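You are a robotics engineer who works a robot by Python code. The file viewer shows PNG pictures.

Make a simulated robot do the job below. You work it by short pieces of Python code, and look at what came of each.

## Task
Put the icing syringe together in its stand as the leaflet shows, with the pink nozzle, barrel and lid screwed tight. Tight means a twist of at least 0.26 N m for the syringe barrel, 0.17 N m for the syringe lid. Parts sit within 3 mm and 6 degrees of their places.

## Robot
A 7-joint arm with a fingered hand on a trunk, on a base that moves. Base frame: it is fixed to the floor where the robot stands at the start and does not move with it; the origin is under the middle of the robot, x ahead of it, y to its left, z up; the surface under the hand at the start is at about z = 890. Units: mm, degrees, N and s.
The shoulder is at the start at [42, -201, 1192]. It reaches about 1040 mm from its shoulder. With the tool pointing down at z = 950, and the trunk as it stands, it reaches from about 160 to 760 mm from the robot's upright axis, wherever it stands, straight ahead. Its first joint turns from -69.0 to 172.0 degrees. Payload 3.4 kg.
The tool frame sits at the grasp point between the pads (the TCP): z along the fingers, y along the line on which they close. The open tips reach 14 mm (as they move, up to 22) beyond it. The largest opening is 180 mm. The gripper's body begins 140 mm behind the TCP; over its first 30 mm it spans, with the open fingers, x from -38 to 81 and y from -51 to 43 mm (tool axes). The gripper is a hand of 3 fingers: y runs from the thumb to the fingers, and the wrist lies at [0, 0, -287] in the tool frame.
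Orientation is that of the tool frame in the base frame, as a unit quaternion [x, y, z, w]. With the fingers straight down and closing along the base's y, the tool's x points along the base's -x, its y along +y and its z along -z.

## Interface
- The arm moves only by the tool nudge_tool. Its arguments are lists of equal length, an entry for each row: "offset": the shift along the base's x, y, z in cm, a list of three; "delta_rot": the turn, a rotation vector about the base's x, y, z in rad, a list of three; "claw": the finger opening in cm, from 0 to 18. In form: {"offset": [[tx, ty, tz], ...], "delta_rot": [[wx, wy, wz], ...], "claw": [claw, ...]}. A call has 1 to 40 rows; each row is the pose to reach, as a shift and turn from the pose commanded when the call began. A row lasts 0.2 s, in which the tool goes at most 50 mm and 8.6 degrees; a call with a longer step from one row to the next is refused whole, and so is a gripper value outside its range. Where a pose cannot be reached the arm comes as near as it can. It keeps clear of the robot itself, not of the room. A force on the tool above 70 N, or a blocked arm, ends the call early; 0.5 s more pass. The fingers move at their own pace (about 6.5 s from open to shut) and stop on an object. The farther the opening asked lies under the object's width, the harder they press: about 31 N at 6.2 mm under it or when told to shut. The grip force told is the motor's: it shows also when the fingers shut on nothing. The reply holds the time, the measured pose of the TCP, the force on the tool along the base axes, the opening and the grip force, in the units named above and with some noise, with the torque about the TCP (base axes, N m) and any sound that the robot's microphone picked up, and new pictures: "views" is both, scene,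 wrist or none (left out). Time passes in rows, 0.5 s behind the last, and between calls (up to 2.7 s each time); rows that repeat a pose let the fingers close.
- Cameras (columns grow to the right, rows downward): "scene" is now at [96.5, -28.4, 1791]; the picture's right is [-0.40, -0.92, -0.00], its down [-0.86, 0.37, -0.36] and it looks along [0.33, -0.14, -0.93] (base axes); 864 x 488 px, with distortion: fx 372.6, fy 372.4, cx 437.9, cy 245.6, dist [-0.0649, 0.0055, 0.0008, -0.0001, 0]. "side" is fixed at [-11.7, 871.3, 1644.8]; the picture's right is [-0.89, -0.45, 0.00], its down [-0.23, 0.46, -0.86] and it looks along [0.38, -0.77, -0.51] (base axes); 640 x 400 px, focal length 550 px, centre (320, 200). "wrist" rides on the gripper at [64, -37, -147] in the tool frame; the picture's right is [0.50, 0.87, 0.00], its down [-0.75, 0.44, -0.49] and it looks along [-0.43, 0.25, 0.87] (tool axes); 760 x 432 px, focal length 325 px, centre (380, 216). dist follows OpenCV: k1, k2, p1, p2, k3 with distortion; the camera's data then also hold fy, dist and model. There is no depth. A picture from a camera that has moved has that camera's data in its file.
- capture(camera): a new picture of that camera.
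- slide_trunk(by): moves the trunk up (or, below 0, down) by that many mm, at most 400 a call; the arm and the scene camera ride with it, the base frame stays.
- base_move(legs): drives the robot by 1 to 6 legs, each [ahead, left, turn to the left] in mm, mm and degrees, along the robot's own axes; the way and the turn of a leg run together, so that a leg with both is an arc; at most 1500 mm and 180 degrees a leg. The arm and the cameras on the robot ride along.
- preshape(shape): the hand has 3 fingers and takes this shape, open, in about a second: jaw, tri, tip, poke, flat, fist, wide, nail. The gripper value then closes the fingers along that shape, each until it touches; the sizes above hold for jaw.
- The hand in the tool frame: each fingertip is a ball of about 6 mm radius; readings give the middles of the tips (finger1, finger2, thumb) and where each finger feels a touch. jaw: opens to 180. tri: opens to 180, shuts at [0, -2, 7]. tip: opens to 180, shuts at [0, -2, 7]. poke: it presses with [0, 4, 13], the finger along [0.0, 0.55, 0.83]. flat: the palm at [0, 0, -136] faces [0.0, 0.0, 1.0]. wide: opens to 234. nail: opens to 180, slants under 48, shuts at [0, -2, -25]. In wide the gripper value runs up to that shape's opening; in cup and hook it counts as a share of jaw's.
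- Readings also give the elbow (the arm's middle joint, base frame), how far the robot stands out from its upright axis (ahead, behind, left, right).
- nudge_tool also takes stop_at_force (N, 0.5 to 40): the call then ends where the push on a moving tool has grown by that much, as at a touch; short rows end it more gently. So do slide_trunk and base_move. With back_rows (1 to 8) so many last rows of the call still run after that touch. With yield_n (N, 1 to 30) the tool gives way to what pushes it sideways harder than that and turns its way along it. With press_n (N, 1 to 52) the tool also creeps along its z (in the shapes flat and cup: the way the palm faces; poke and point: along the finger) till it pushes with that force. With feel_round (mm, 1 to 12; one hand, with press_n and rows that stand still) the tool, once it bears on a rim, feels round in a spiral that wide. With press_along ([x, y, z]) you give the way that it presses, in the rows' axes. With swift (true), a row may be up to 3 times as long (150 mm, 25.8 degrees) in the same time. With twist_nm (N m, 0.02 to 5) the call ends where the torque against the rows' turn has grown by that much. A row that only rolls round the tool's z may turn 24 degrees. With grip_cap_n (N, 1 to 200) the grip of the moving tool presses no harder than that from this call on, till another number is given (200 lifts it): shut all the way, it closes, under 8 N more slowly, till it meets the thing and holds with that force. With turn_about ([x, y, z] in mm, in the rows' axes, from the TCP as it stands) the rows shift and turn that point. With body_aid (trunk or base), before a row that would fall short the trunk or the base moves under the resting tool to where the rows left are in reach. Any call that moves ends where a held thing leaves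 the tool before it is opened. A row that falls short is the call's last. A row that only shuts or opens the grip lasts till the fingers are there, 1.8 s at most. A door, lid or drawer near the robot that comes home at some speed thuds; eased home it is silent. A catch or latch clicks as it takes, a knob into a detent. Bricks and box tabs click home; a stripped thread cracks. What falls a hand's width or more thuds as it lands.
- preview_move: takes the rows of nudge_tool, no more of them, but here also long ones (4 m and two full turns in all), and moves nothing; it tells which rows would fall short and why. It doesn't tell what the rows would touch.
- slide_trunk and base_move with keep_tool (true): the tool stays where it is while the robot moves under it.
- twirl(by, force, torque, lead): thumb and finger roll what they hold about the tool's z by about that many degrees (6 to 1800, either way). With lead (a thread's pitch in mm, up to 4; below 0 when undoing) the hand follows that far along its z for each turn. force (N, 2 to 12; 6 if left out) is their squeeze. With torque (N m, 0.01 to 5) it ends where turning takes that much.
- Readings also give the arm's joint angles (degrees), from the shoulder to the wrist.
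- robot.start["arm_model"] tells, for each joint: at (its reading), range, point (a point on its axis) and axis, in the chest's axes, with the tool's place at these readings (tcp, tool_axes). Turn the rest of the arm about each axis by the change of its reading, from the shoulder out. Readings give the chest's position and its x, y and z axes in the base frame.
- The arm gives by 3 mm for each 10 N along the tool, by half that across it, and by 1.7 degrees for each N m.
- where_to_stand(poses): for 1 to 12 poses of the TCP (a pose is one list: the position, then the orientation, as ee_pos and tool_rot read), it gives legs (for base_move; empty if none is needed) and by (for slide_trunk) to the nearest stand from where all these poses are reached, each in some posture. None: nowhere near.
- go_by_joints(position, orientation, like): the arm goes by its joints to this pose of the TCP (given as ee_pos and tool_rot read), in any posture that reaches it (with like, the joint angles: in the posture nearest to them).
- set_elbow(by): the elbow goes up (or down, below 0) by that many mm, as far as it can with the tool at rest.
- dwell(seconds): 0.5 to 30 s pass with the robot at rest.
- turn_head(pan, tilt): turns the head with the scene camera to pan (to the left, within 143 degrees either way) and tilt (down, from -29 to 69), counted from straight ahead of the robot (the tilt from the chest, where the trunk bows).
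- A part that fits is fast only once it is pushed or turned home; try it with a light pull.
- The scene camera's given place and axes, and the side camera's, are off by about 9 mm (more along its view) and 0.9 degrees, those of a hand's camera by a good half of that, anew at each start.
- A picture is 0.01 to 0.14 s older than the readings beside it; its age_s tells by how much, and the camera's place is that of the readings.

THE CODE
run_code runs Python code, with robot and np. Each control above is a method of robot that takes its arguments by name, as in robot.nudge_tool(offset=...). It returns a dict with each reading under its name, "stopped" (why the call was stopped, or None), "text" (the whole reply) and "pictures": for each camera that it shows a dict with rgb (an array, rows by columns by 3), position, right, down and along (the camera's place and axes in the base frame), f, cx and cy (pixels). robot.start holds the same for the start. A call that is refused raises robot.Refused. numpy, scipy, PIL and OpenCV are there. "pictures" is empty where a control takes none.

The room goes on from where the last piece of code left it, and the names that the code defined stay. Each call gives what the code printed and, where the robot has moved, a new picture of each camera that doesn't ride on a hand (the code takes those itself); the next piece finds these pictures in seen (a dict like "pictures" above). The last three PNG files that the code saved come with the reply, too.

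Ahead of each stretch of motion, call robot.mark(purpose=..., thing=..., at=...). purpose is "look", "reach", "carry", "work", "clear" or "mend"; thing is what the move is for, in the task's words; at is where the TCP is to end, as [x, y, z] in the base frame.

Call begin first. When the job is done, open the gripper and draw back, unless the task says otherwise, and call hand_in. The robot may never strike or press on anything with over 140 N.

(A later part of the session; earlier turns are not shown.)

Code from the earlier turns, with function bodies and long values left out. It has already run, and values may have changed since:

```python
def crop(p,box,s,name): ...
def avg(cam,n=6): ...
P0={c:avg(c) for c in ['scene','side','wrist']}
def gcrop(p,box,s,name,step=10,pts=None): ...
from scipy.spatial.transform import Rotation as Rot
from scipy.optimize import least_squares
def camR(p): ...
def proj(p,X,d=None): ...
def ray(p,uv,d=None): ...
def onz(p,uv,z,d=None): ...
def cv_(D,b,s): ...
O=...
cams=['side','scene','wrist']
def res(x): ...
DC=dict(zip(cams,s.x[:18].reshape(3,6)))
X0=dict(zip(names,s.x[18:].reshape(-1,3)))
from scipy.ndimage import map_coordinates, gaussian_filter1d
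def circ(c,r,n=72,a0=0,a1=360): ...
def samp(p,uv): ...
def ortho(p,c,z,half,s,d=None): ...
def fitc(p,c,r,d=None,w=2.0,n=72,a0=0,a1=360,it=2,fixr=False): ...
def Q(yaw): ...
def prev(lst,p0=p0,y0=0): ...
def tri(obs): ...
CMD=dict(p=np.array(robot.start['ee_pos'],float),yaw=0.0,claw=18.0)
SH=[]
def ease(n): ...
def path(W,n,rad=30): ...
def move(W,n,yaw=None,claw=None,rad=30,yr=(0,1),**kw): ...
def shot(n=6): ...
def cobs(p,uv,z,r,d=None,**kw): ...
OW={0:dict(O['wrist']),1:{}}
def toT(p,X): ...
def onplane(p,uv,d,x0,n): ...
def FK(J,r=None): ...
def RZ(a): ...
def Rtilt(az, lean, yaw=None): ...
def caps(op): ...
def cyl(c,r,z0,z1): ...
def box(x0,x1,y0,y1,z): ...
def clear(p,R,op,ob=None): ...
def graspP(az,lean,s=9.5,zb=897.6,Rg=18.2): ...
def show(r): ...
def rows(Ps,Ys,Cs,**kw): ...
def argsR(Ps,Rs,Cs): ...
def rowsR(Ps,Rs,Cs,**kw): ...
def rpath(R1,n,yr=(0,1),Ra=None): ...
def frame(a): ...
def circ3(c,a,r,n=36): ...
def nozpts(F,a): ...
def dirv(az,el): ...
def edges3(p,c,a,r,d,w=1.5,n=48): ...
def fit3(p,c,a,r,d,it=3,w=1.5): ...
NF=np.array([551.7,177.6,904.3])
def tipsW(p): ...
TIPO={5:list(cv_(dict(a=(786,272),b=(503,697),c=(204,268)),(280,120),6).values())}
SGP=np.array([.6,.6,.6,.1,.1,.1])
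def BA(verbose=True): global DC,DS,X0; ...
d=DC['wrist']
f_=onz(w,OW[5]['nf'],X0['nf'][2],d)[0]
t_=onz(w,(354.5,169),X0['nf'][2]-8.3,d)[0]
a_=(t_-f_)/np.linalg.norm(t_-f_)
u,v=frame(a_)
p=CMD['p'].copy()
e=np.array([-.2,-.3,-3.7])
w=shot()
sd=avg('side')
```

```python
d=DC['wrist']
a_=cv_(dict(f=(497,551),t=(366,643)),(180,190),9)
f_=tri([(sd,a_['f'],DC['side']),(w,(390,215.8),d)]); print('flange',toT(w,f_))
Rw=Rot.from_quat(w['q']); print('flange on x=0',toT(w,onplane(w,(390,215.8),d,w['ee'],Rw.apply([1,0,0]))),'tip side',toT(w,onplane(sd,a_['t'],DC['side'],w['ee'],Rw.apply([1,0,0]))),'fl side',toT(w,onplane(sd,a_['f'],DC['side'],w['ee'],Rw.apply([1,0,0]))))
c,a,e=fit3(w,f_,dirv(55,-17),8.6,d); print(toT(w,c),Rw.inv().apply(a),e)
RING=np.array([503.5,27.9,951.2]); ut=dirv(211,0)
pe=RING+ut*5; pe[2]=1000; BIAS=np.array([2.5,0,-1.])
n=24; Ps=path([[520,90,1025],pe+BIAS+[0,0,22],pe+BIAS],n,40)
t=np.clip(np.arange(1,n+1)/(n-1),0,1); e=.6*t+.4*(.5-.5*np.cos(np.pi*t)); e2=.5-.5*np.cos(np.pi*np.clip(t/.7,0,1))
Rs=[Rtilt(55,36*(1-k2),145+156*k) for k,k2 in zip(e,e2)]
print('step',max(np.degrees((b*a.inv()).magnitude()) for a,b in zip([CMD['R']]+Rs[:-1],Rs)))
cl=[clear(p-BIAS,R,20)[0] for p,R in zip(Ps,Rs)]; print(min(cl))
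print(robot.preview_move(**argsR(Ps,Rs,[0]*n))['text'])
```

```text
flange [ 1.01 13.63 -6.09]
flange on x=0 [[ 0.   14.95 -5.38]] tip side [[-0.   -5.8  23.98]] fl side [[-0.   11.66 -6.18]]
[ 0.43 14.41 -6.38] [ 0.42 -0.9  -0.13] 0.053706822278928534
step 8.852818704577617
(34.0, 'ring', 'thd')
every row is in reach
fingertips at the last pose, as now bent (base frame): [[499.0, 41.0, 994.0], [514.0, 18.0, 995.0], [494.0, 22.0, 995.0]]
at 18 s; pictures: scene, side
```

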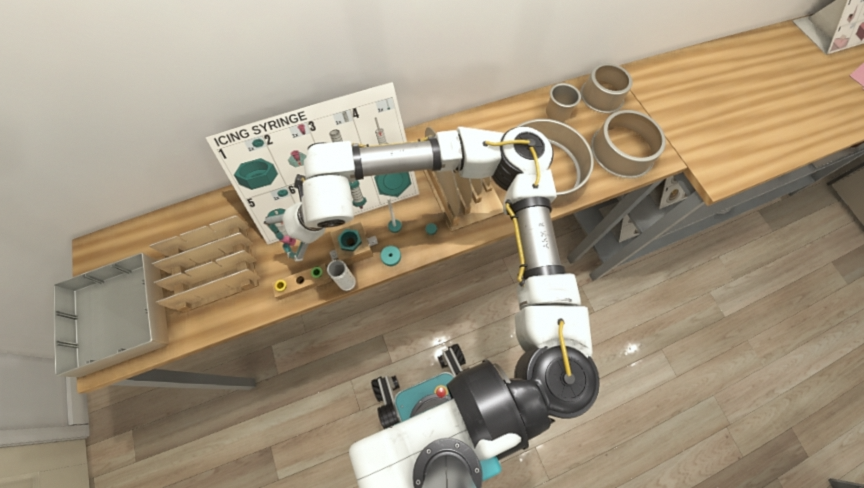

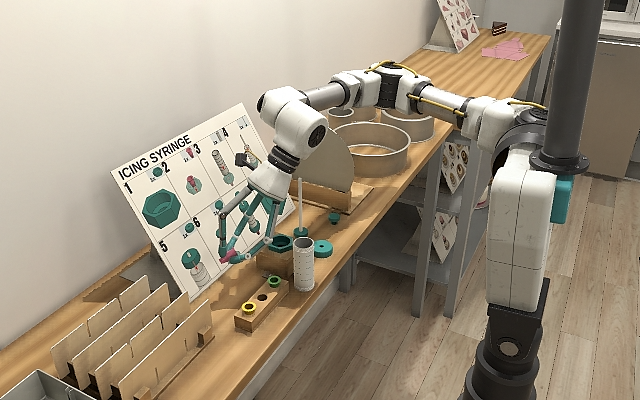

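```python
pe=RING+ut*6; pe[2]=990
n=26; Ps=path([[520,90,1025],pe+BIAS+[0,0,30],pe+BIAS],n,40)
t=np.clip(np.arange(1,n+1)/(n-1),0,1); e=.6*t+.4*(.5-.5*np.cos(np.pi*t)); e2=.5-.5*np.cos(np.pi*np.clip(t/.7,0,1))
Rs=[Rtilt(55,36*(1-k2),145+156*k) for k,k2 in zip(e,e2)]
robot.mark(purpose='carry',thing='pink nozzle',at=[float(v) for v in pe])
CMD['yaw']=301; r=rowsR(Ps,Rs,[0]*n)
w=shot(); d=DC['wrist']
gcrop(w,(0,0,760,432),2,'a.png',40,pts=np.r_[proj(w,circ(X0['ring'],21.3),d),proj(w,circ(X0['green'],8.6),d),proj(w,circ(X0['barrel'],18.5),d),proj(w,circ(X0['lid'],5.4),d)])
gcrop(w,(270,100,470,290),6,'b.png',10)
sd=avg('side'); gcrop(sd,(230,180,330,270),10,'c.png',10)
```

```text
t 23.9 pos [498.4, 25.2, 992.3] cmd [500.86  24.81 989.  ] yaw 301.0/301.0 roterr [0.21 0.14 0.02]
  F [0.6, 0.4, 0.5] M [0.01, 0.0, -0.02] w 15.2 g 3.8 stopped None
  tips [[14.7, 7.3, 6.8], [-14.4, 7.1, 5.6], [0.3, -8.2, 5.5]] J [101.2, 22.1, -86.5, 91.6, -83.3, 95.8, -141.0]
  > touch: [[8.6, 6.7, 7.4], [-9.6, 7.0, 5.8], [0.8, -3.9, 7.4]]
  > joints allow a turn about the tool's z of: [340.0, -30.0]
at 24 s; pictures: scene, side, a.png, b.png, c.png
```

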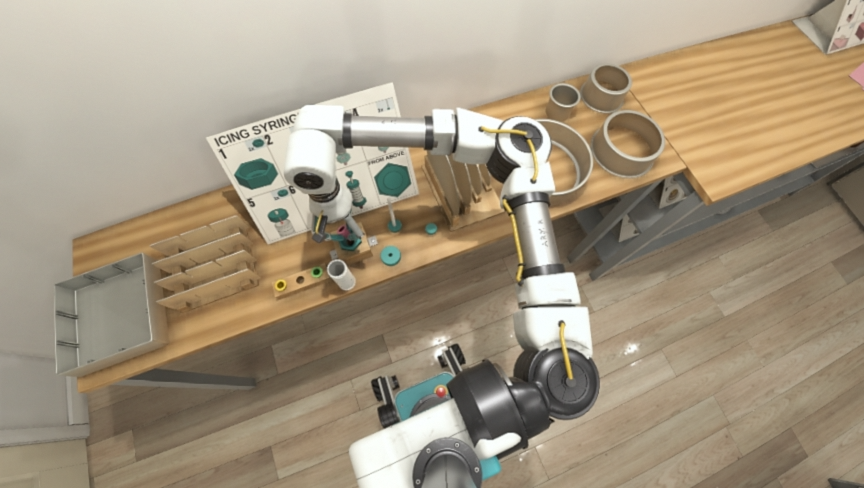

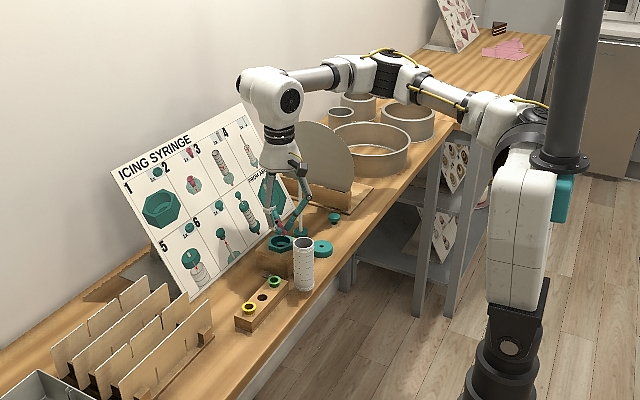

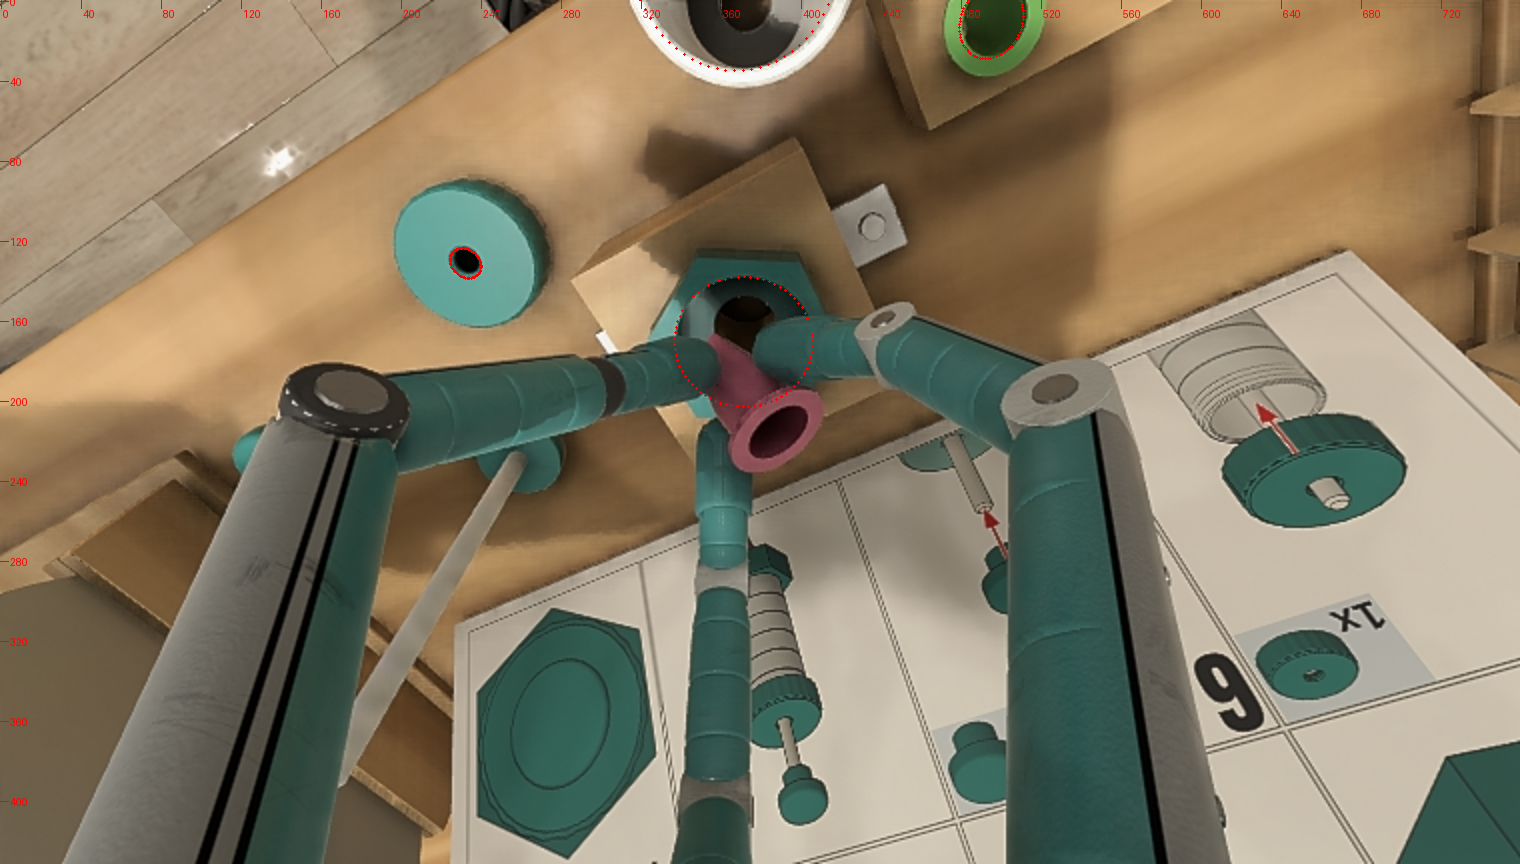

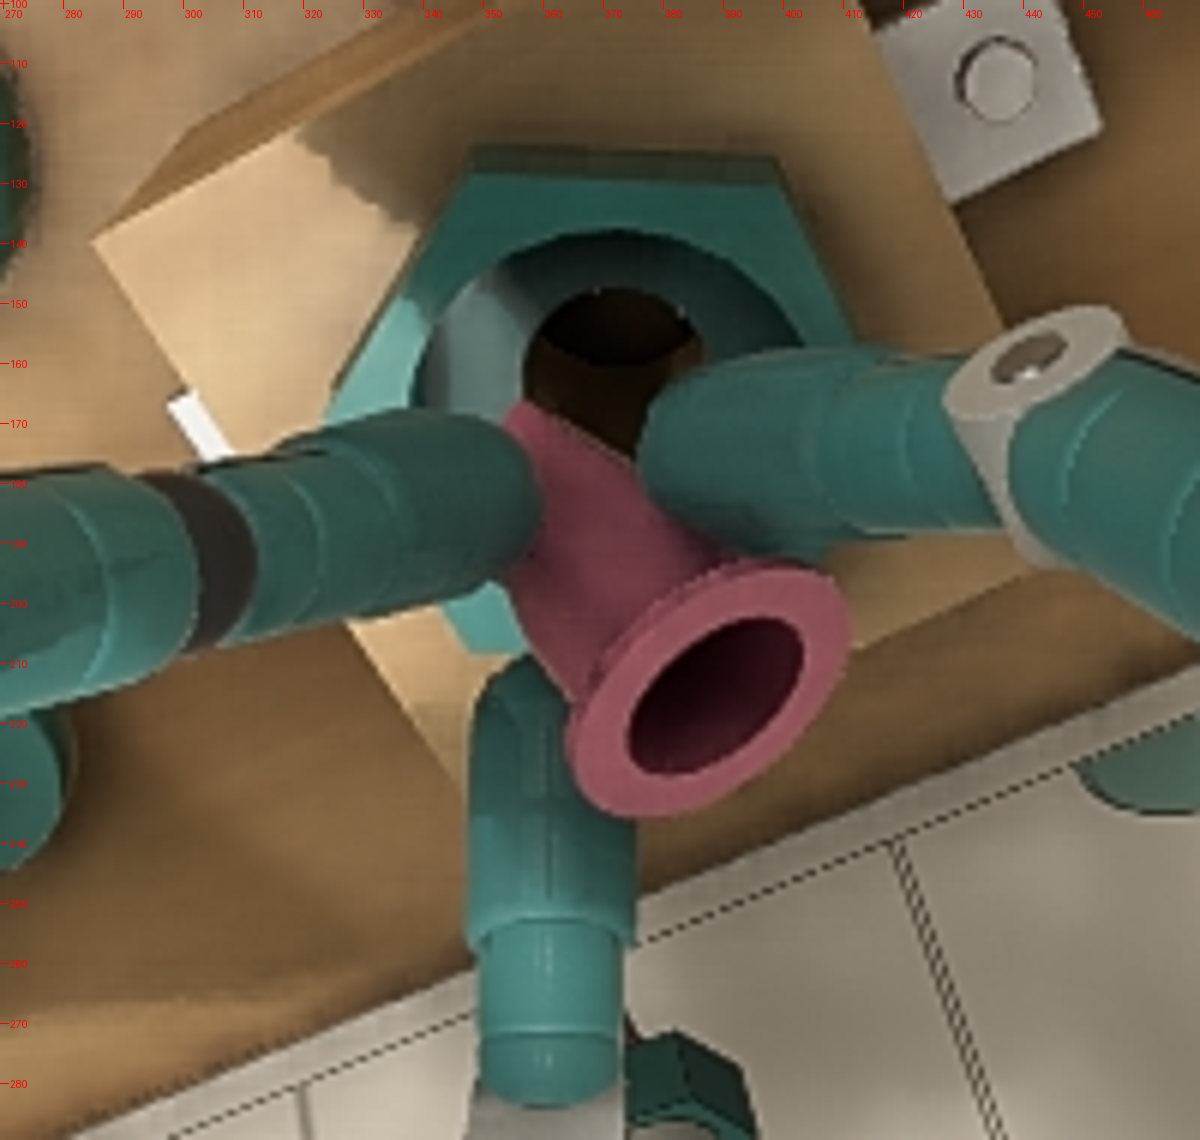

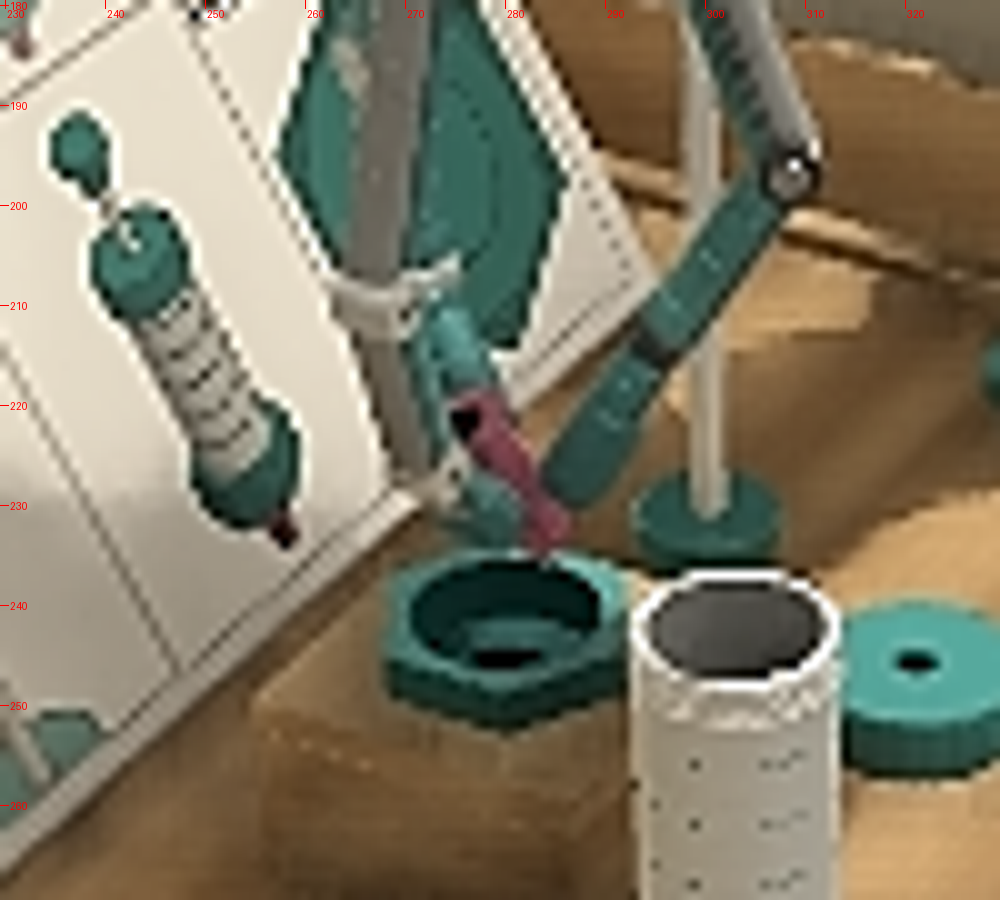

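```python
Rw=Rot.from_quat(w['q']); a_=cv_(dict(f=(465,420),t=(552,540)),(230,180),10)
print([toT(w,onplane(sd,a_[k],DC['side'],w['ee'],Rw.apply([1,0,0]))) for k in 'ft'])
i=len(SH)-1
OW[i]=cv_(dict(sNR=(91,243),hN=(471,174),tab=(1102,126)),(270,100),6)
OW[i].update(cv_(dict(rFR=(930,129),leafL=(1346,251),leafR=(454,626),sNL=(803,149)),(0,0),2))
OW[i]['lid']=cobs(w,proj(w,X0['lid'],d)[0],X0['lid'][2],5.4,d,w=.8,it=2)
BIAS=np.array([2.5,-.3,-2.6])
def at(u,z): p=RING+ut*u; p[2]=z; return p+BIAS
robot.mark(purpose='mend',thing='pink nozzle',at=[float(v) for v in at(18.5,967)-BIAS])
r=move([at(8,967),at(18.5,967)],12,rad=4,stop_at_force=8)
w=shot(); gcrop(w,(270,100,470,290),6,'b.png',10)
sd=avg('side'); gcrop(sd,(240,200,320,270),12,'c.png',10)
```

```text
[array([[ 0.  , 13.18, -9.52]]), array([[ 0.  , -4.57, 22.3 ]])]
[442.2  -52.99 905.68] 5.41 0.21
t 26.8 pos [488.5, 18.3, 967.8] cmd [490.14  18.07 964.4 ] yaw 301.0/301.0 roterr [0.21 0.14 0.02]
  F [0.4, 0.1, 1.1] M [0.01, 0.0, 0.02] w 14.5 g 4.1 stopped None
  tips [[13.7, 5.9, 6.4], [-14.4, 7.1, 5.6], [-0.3, -6.9, 7.6]] J [99.2, 23.7, -87.4, 94.9, -85.0, 94.1, -139.5]
  > touch: [[9.2, 6.9, 5.8], [-9.5, 6.4, 6.1], [-0.8, -2.3, 6.1]]
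  > joints allow a turn about the tool's z of: [310.0, -30.0]
at 27 s; pictures: scene, side, b.png, c.png
```

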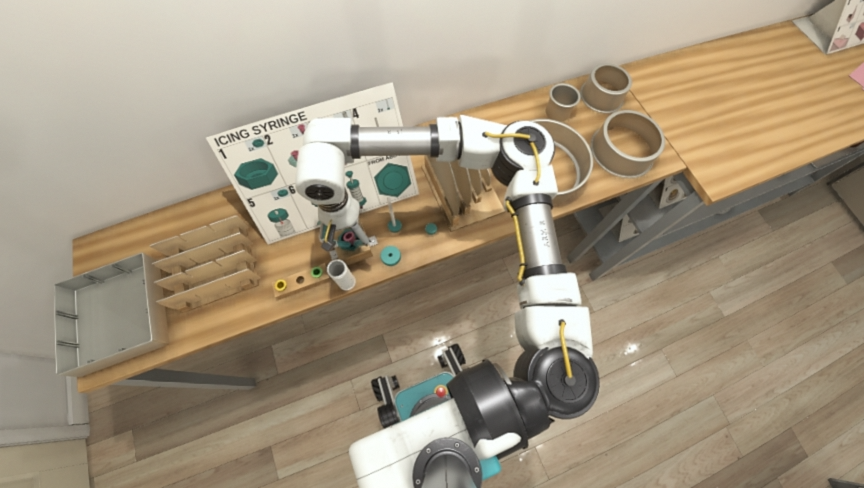

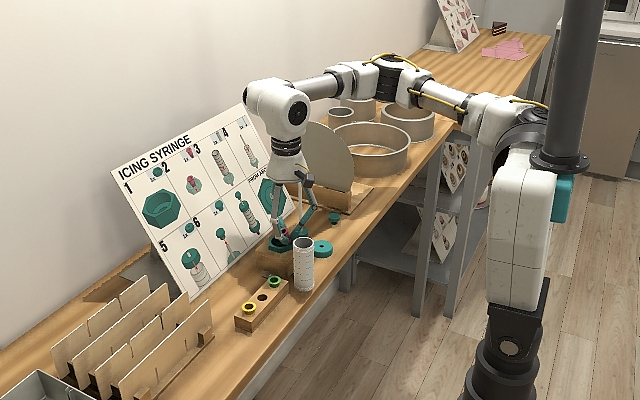

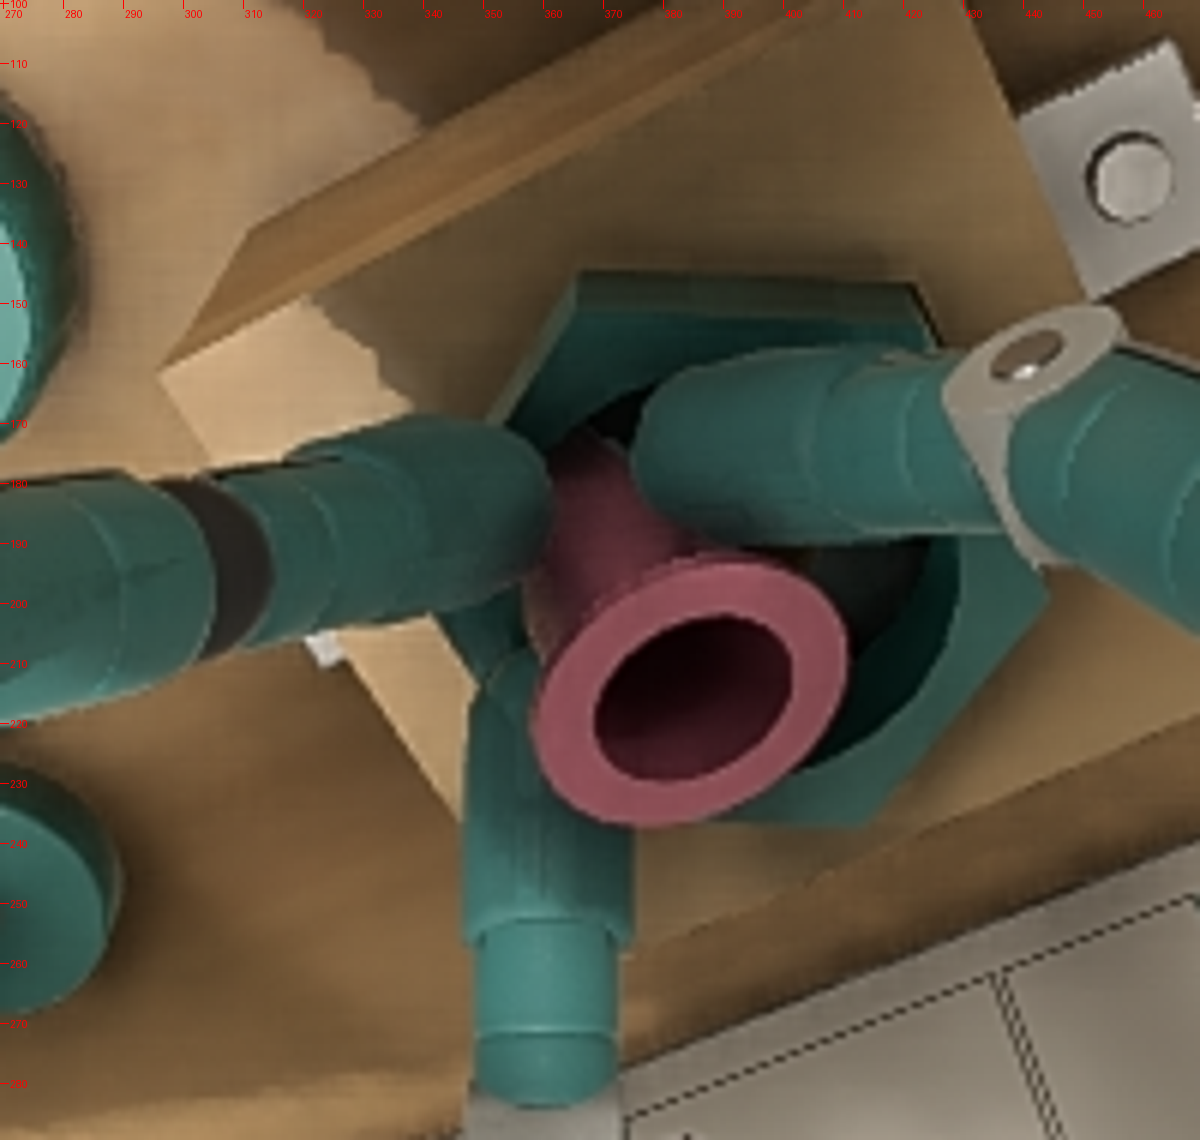

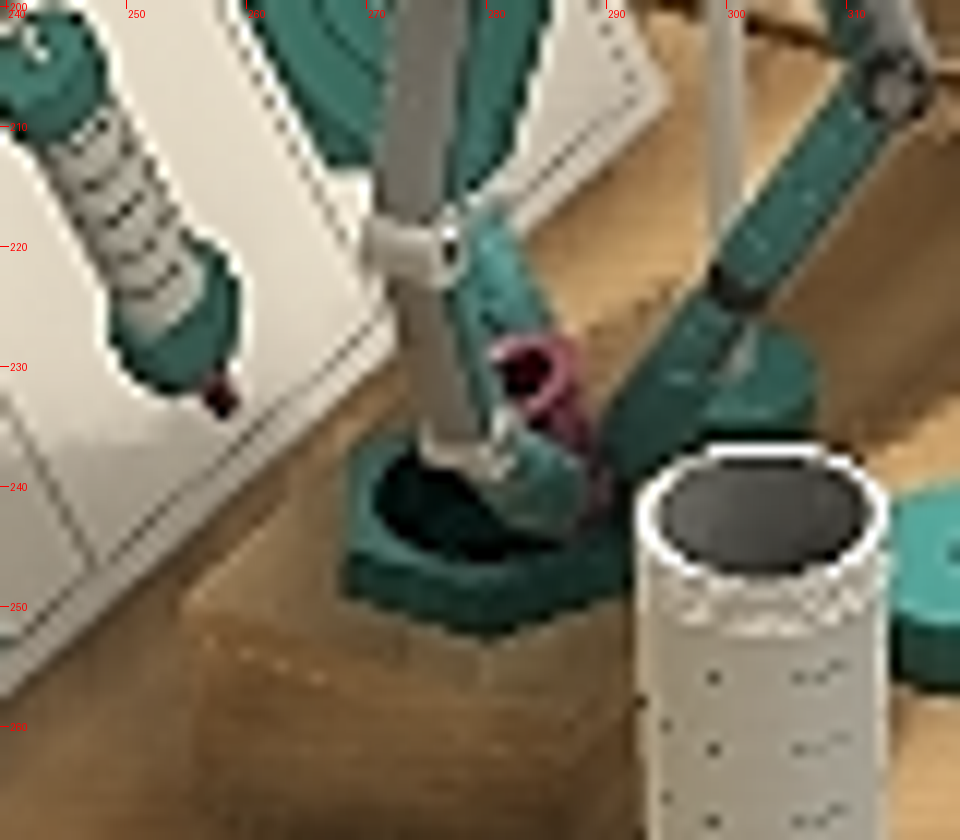

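```python
def radial_edges(p,c,r0,r1,n=60,key=lambda v:v[:,0]):
    E=[]
    for th in np.linspace(0,2*np.pi,n,endpoint=False):
        t=np.linspace(r0,r1,200); uv=np.array(c)+t[:,None]*[np.cos(th),np.sin(th)]
        g=gaussian_filter1d(key(samp(p,uv)),200/(r1-r0)*.5,order=1); E.append(uv[np.argmax(g)])
    return np.array(E)
def fitrings(p,Es,rs,c0,a0,d):
    c,_=ray(p,Es[0],d)
    def f(x):
        a=np.array([x[3],x[4],-1.]); return np.concatenate([np.linalg.norm(onplane(p,E,d,x[:3],a)-x[:3],axis=1)-r for E,r in zip(Es,rs)])
    s=least_squares(f,np.r_[c0,a0[0]/-a0[2],a0[1]/-a0[2]],x_scale=[1,1,1,.02,.02]); s=least_squares(f,s.x,loss='cauchy',f_scale=.15,x_scale=[1,1,1,.02,.02])
    a=np.array([s.x[3],s.x[4],-1.]); return s.x[:3],a/np.linalg.norm(a),np.median(abs(s.fun))
def nozfit(p,c):
    E=radial_edges(p,c,5,20); Rw=Rot.from_quat(p['q'])
    c,a,e=fitrings(p,[E],[8.55],p['ee']+Rw.apply([0,10,-7]),Rw.apply([0,-.3,1]),DC['wrist'])
    at_=Rw.inv().apply(a); print('flange(tool)',toT(p,c),'tilt x,y',np.degrees(np.arctan2(at_[:2],at_[2])),round(e,3),'world',c,'tip',c+36.8*a)
    return c,a
nozfit(SH[-2],(389,215.5)); c,a=nozfit(SH[-1],(385,216))
gcrop(w,(330,150,440,250),10,'b.png',10,pts=np.r_[proj(w,nozpts(c,a),d),proj(w,circ(RING,21.3),d)])
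```

```text
flange(tool) [  67.13  -35.97 -144.13] tilt x,y [46.99 32.43] 0.0 world [ 433.34   63.65 1136.74] tip [ 433.1    92.44 1113.81]
flange(tool) [  2.24  13.55 -10.39] tilt x,y [  0.42 -22.35] 0.044 world [498.98  27.16 978.2 ] tip [486.77  20.29 944.17]
at 27 s; pictures: b.png
```

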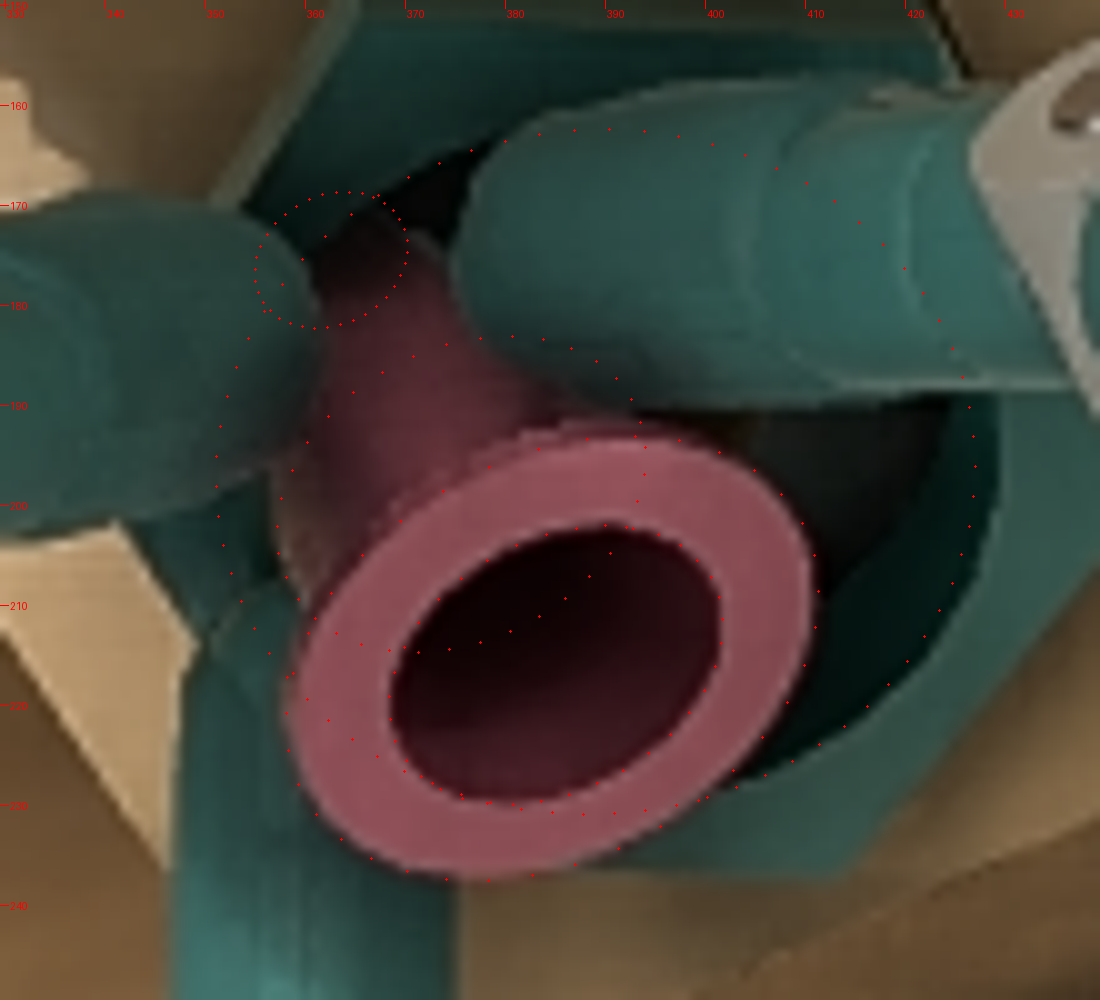

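```python
robot.mark(purpose='mend',thing='pink nozzle',at=[float(v) for v in at(21.5,966.5)-BIAS])
r=move([at(21.3,966.3)],3,stop_at_force=6)
w=shot()
def nozfit(p,c,x0=0.3):
    E=radial_edges(p,c,5,20); Rw=Rot.from_quat(p['q']); d=DC['wrist']
    def g(x): return p['ee']+Rw.apply([x0,x[0],x[1]]),Rw.apply([x[2],x[3],1]/np.linalg.norm([x[2],x[3],1]))
    def f(x):
        c,a=g(x); return np.linalg.norm(onplane(p,E,d,c,a)-c,axis=1)-x[4]
    s=least_squares(f,[12,-7,0,-.3,8.6]); s=least_squares(f,s.x,loss='cauchy',f_scale=.15); c,a=g(s.x)
    print('flange(tool)',toT(p,c),'tilt x,y',np.degrees(np.arctan(s.x[2:4])),'r',s.x[4],'world',c,'tip',c+36.8*a); return c,a
nozfit(SH[-3],(389,215.5));nozfit(SH[-2],(385,216)); c,a=nozfit(w,(383,215))
gcrop(w,(330,150,440,250),10,'b.png',10,pts=np.r_[proj(w,nozpts(c,a),d),proj(w,circ(RING,21.3),d)])
```

```text
t 27.8 pos [487.2, 17.3, 967.1] cmd [487.74  16.63 963.7 ] yaw 301.0/301.0 roterr [0.16 0.04 0.02]
  F [1.1, 0.6, 1.0] M [0.07, -0.03, 0.01] w 13.7 g 3.7 stopped None
  tips [[14.1, 7.7, 6.8], [-14.4, 7.1, 5.6], [-0.3, -6.9, 7.6]] J [99.1, 23.9, -87.4, 95.4, -85.0, 94.0, -139.2]
  > touch: [[8.3, 7.3, 6.9], [-10.1, 7.2, 6.1], [-0.4, -1.1, 7.5]]
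  > joints allow a turn about the tool's z of: [310.0, -30.0]
flange(tool) [ 0.3  16.26 -6.11] tilt x,y [  0.14 -36.51] r 8.64707353170647 world [512.19  33.81 998.41] tip [493.32  22.7  968.83]
flange(tool) [ 0.3  14.81 -6.27] tilt x,y [  0.41 -22.33] r 8.804102001272899 world [501.05  26.17 974.07] tip [488.86  19.3  940.04]
flange(tool) [ 0.3  12.3  -9.41] tilt x,y [  0.21 -18.62] r 8.577271121299889 world [497.59  23.87 976.52] tip [487.43  18.02 941.64]
at 28 s; pictures: scene, side, b.png
```

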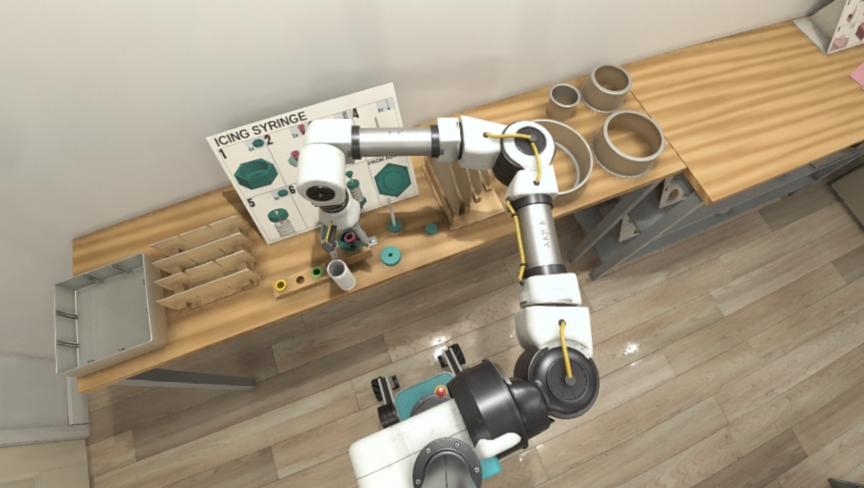

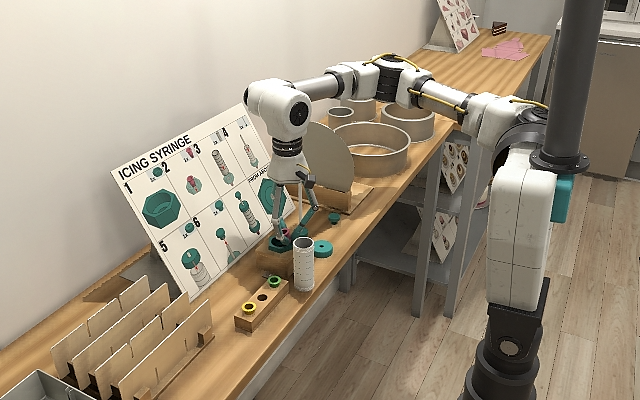

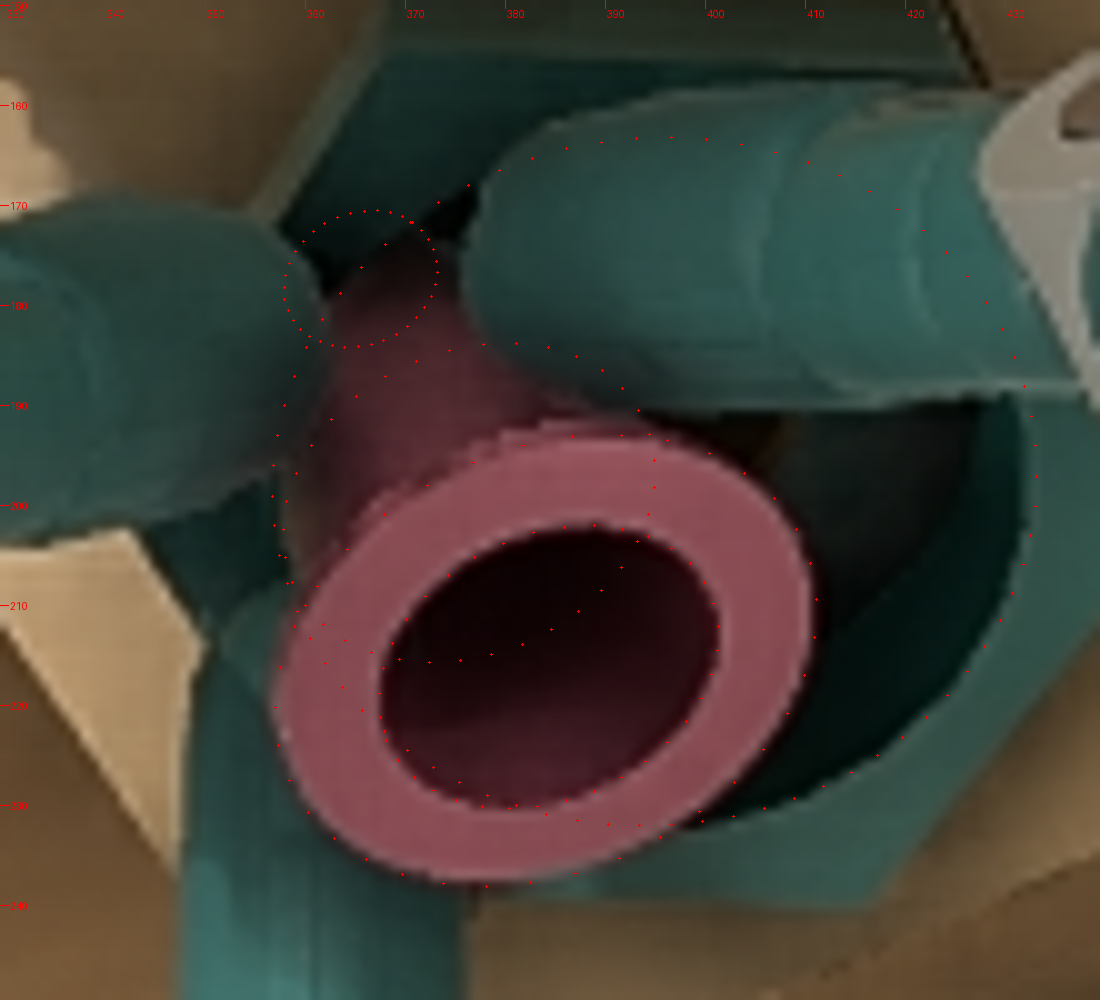

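```python
R1=Rtilt(31,11,301); tipT=np.array([0,2.2,27])
pe=np.array([RING[0],RING[1],937.3])+ut*1.0-R1.apply(tipT); print(pe)
BIAS=np.array([2.0,-.3,-3.0]); n=7
robot.mark(purpose='carry',thing='pink nozzle',at=[float(v) for v in pe])
r=rowsR(path([pe+BIAS+[0,0,4],pe+BIAS],n,4),rpath(R1,n,(0.1,.85)),[0]*n,stop_at_force=5)
w=shot(); c,a=nozfit(w,(383,215))
gcrop(w,(310,140,440,260),9,'b.png',10,pts=np.r_[proj(w,nozpts(c,a),d),proj(w,circ(RING,21.3),d),proj(w,circ(RING-[0,0,16.5],10.4),d)])
sd=avg('side'); gcrop(sd,(240,200,320,270),12,'c.png',10)
```

```text
[496.38  23.62 963.38]
t 29.7 pos [497.4, 24.2, 961.5] cmd [498.38  23.32 960.38] yaw 300.9/301.0 roterr [ 0.02 -0.11 -0.11]
  F [0.5, 0.0, -0.8] M [0.06, 0.02, -0.02] w 13.6 g 4.1 stopped None
  tips [[14.1, 7.7, 6.8], [-13.9, 6.7, 7.3], [-0.3, -6.9, 7.6]] J [98.7, 28.0, -86.4, 104.2, -92.9, 86.9, -134.5]
  > touch: [[8.6, 6.5, 6.5], [-10.4, 6.7, 6.8], [0.0, -2.0, 6.4]]
  > joints allow a turn about the tool's z of: [310.0, -30.0]
flange(tool) [ 0.3  12.83 -8.1 ] tilt x,y [  0.55 -23.16] r 8.631364779182125 world [506.71  30.13 971.92] tip [499.96  26.44 935.94]
at 30 s; pictures: scene, side, b.png, c.png
```

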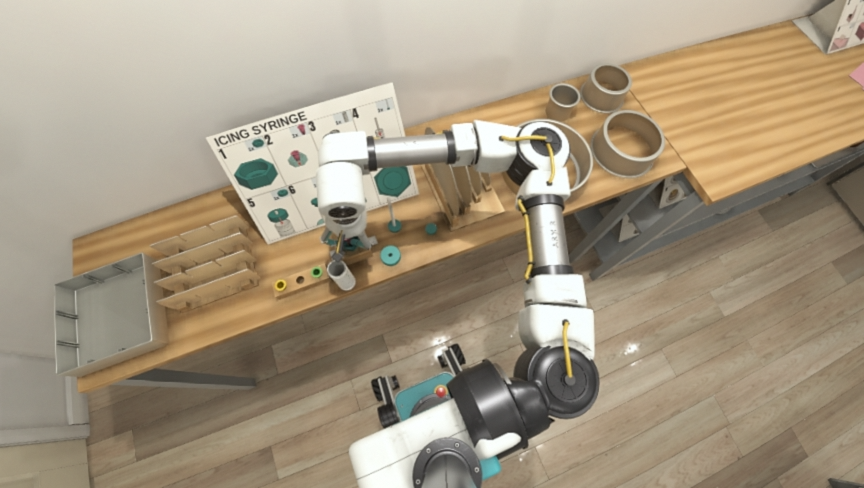

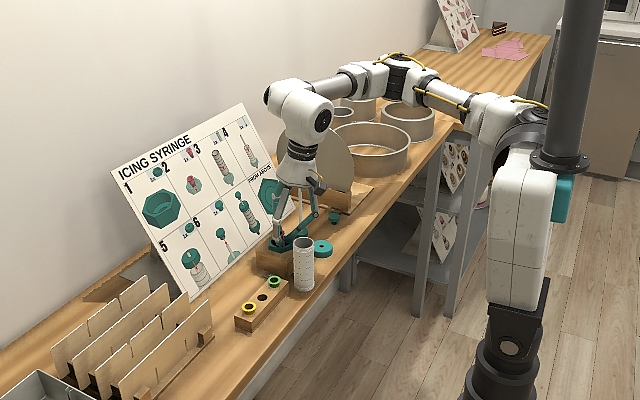

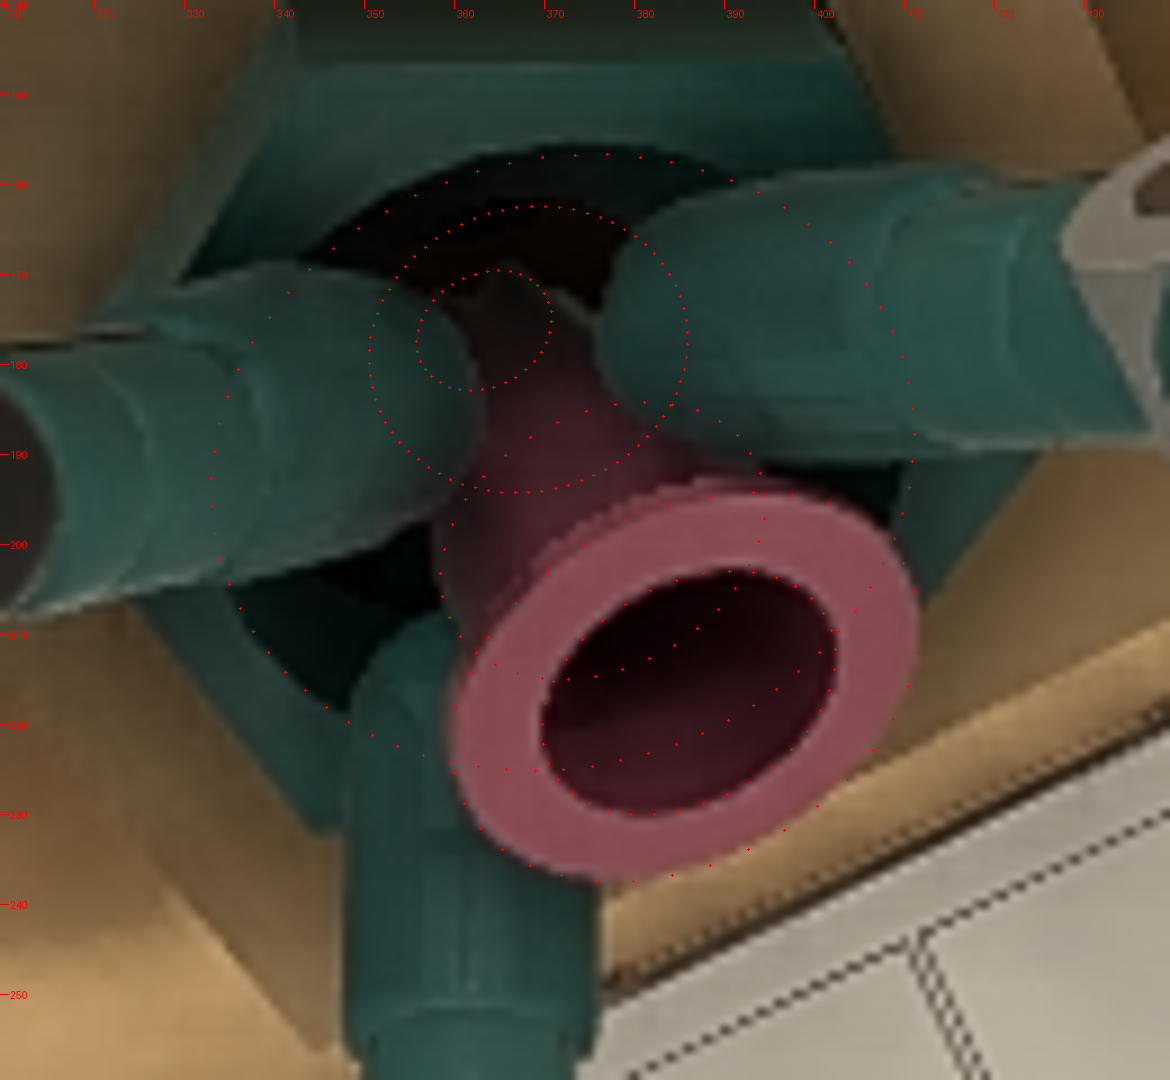

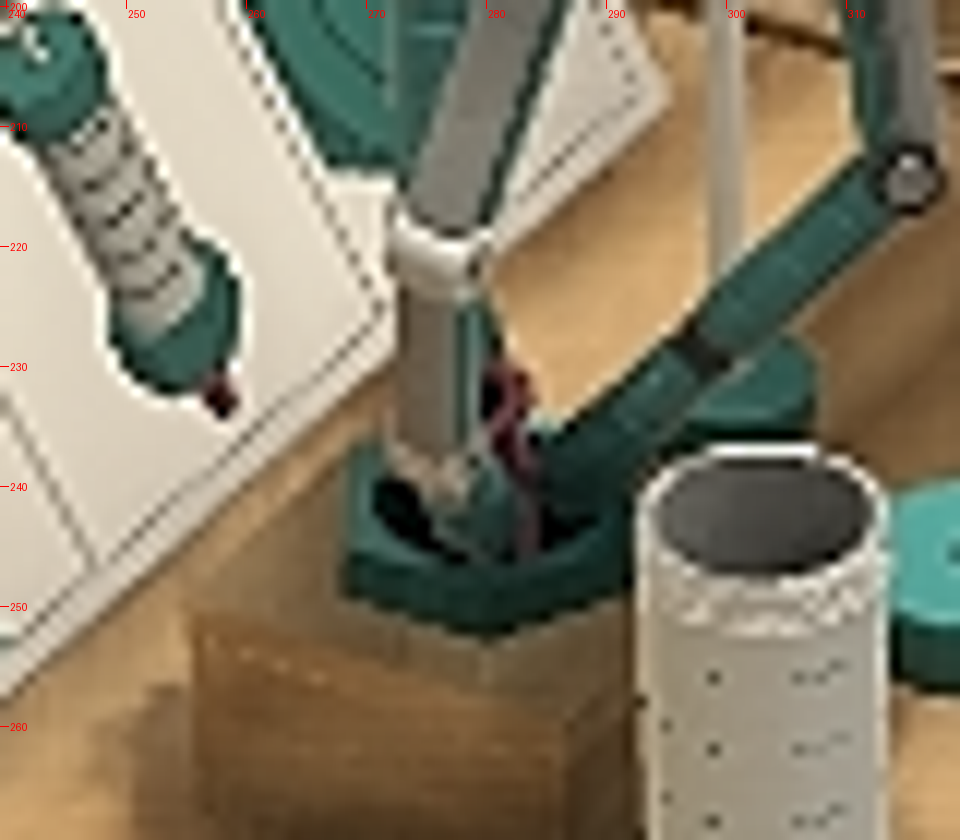

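```python
robot.mark(purpose='clear',thing='pink nozzle',at=[498,24.5,969])
p=CMD['p'].copy()
r=rowsR([p-ut*.8+[0,0,z] for z in (0.3,1.5,3.5,5.5,7,7.5)],[CMD['R']]*6,[2.2,2.8,3.4,4.0,4.4,4.4])
w=shot()
gcrop(w,(290,120,450,260),8,'b.png',10,pts=np.r_[proj(w,circ(RING,21.3),d),proj(w,circ(RING-[0,0,14.5],13.7),d)])
sd=avg('side'); gcrop(sd,(240,200,320,270),12,'c.png',10)
```

```text
t 32.0 pos [497.3, 23.3, 968.8] cmd [499.06  23.73 967.88] yaw 300.9/301.0 roterr [ 0.08 -0.01 -0.1 ]
  F [-0.2, -0.1, -0.1] M [0.01, 0.01, 0.02] w 44.8 g 0.0 stopped None
  tips [[24.3, 14.0, 6.8], [-24.7, 14.7, 6.2], [-0.2, -28.2, 6.7]] J [100.3, 28.0, -86.9, 104.0, -91.5, 86.7, -134.6]
  > joints allow a turn about the tool's z of: [310.0, -30.0]
at 32 s; pictures: scene, side, b.png, c.png
```

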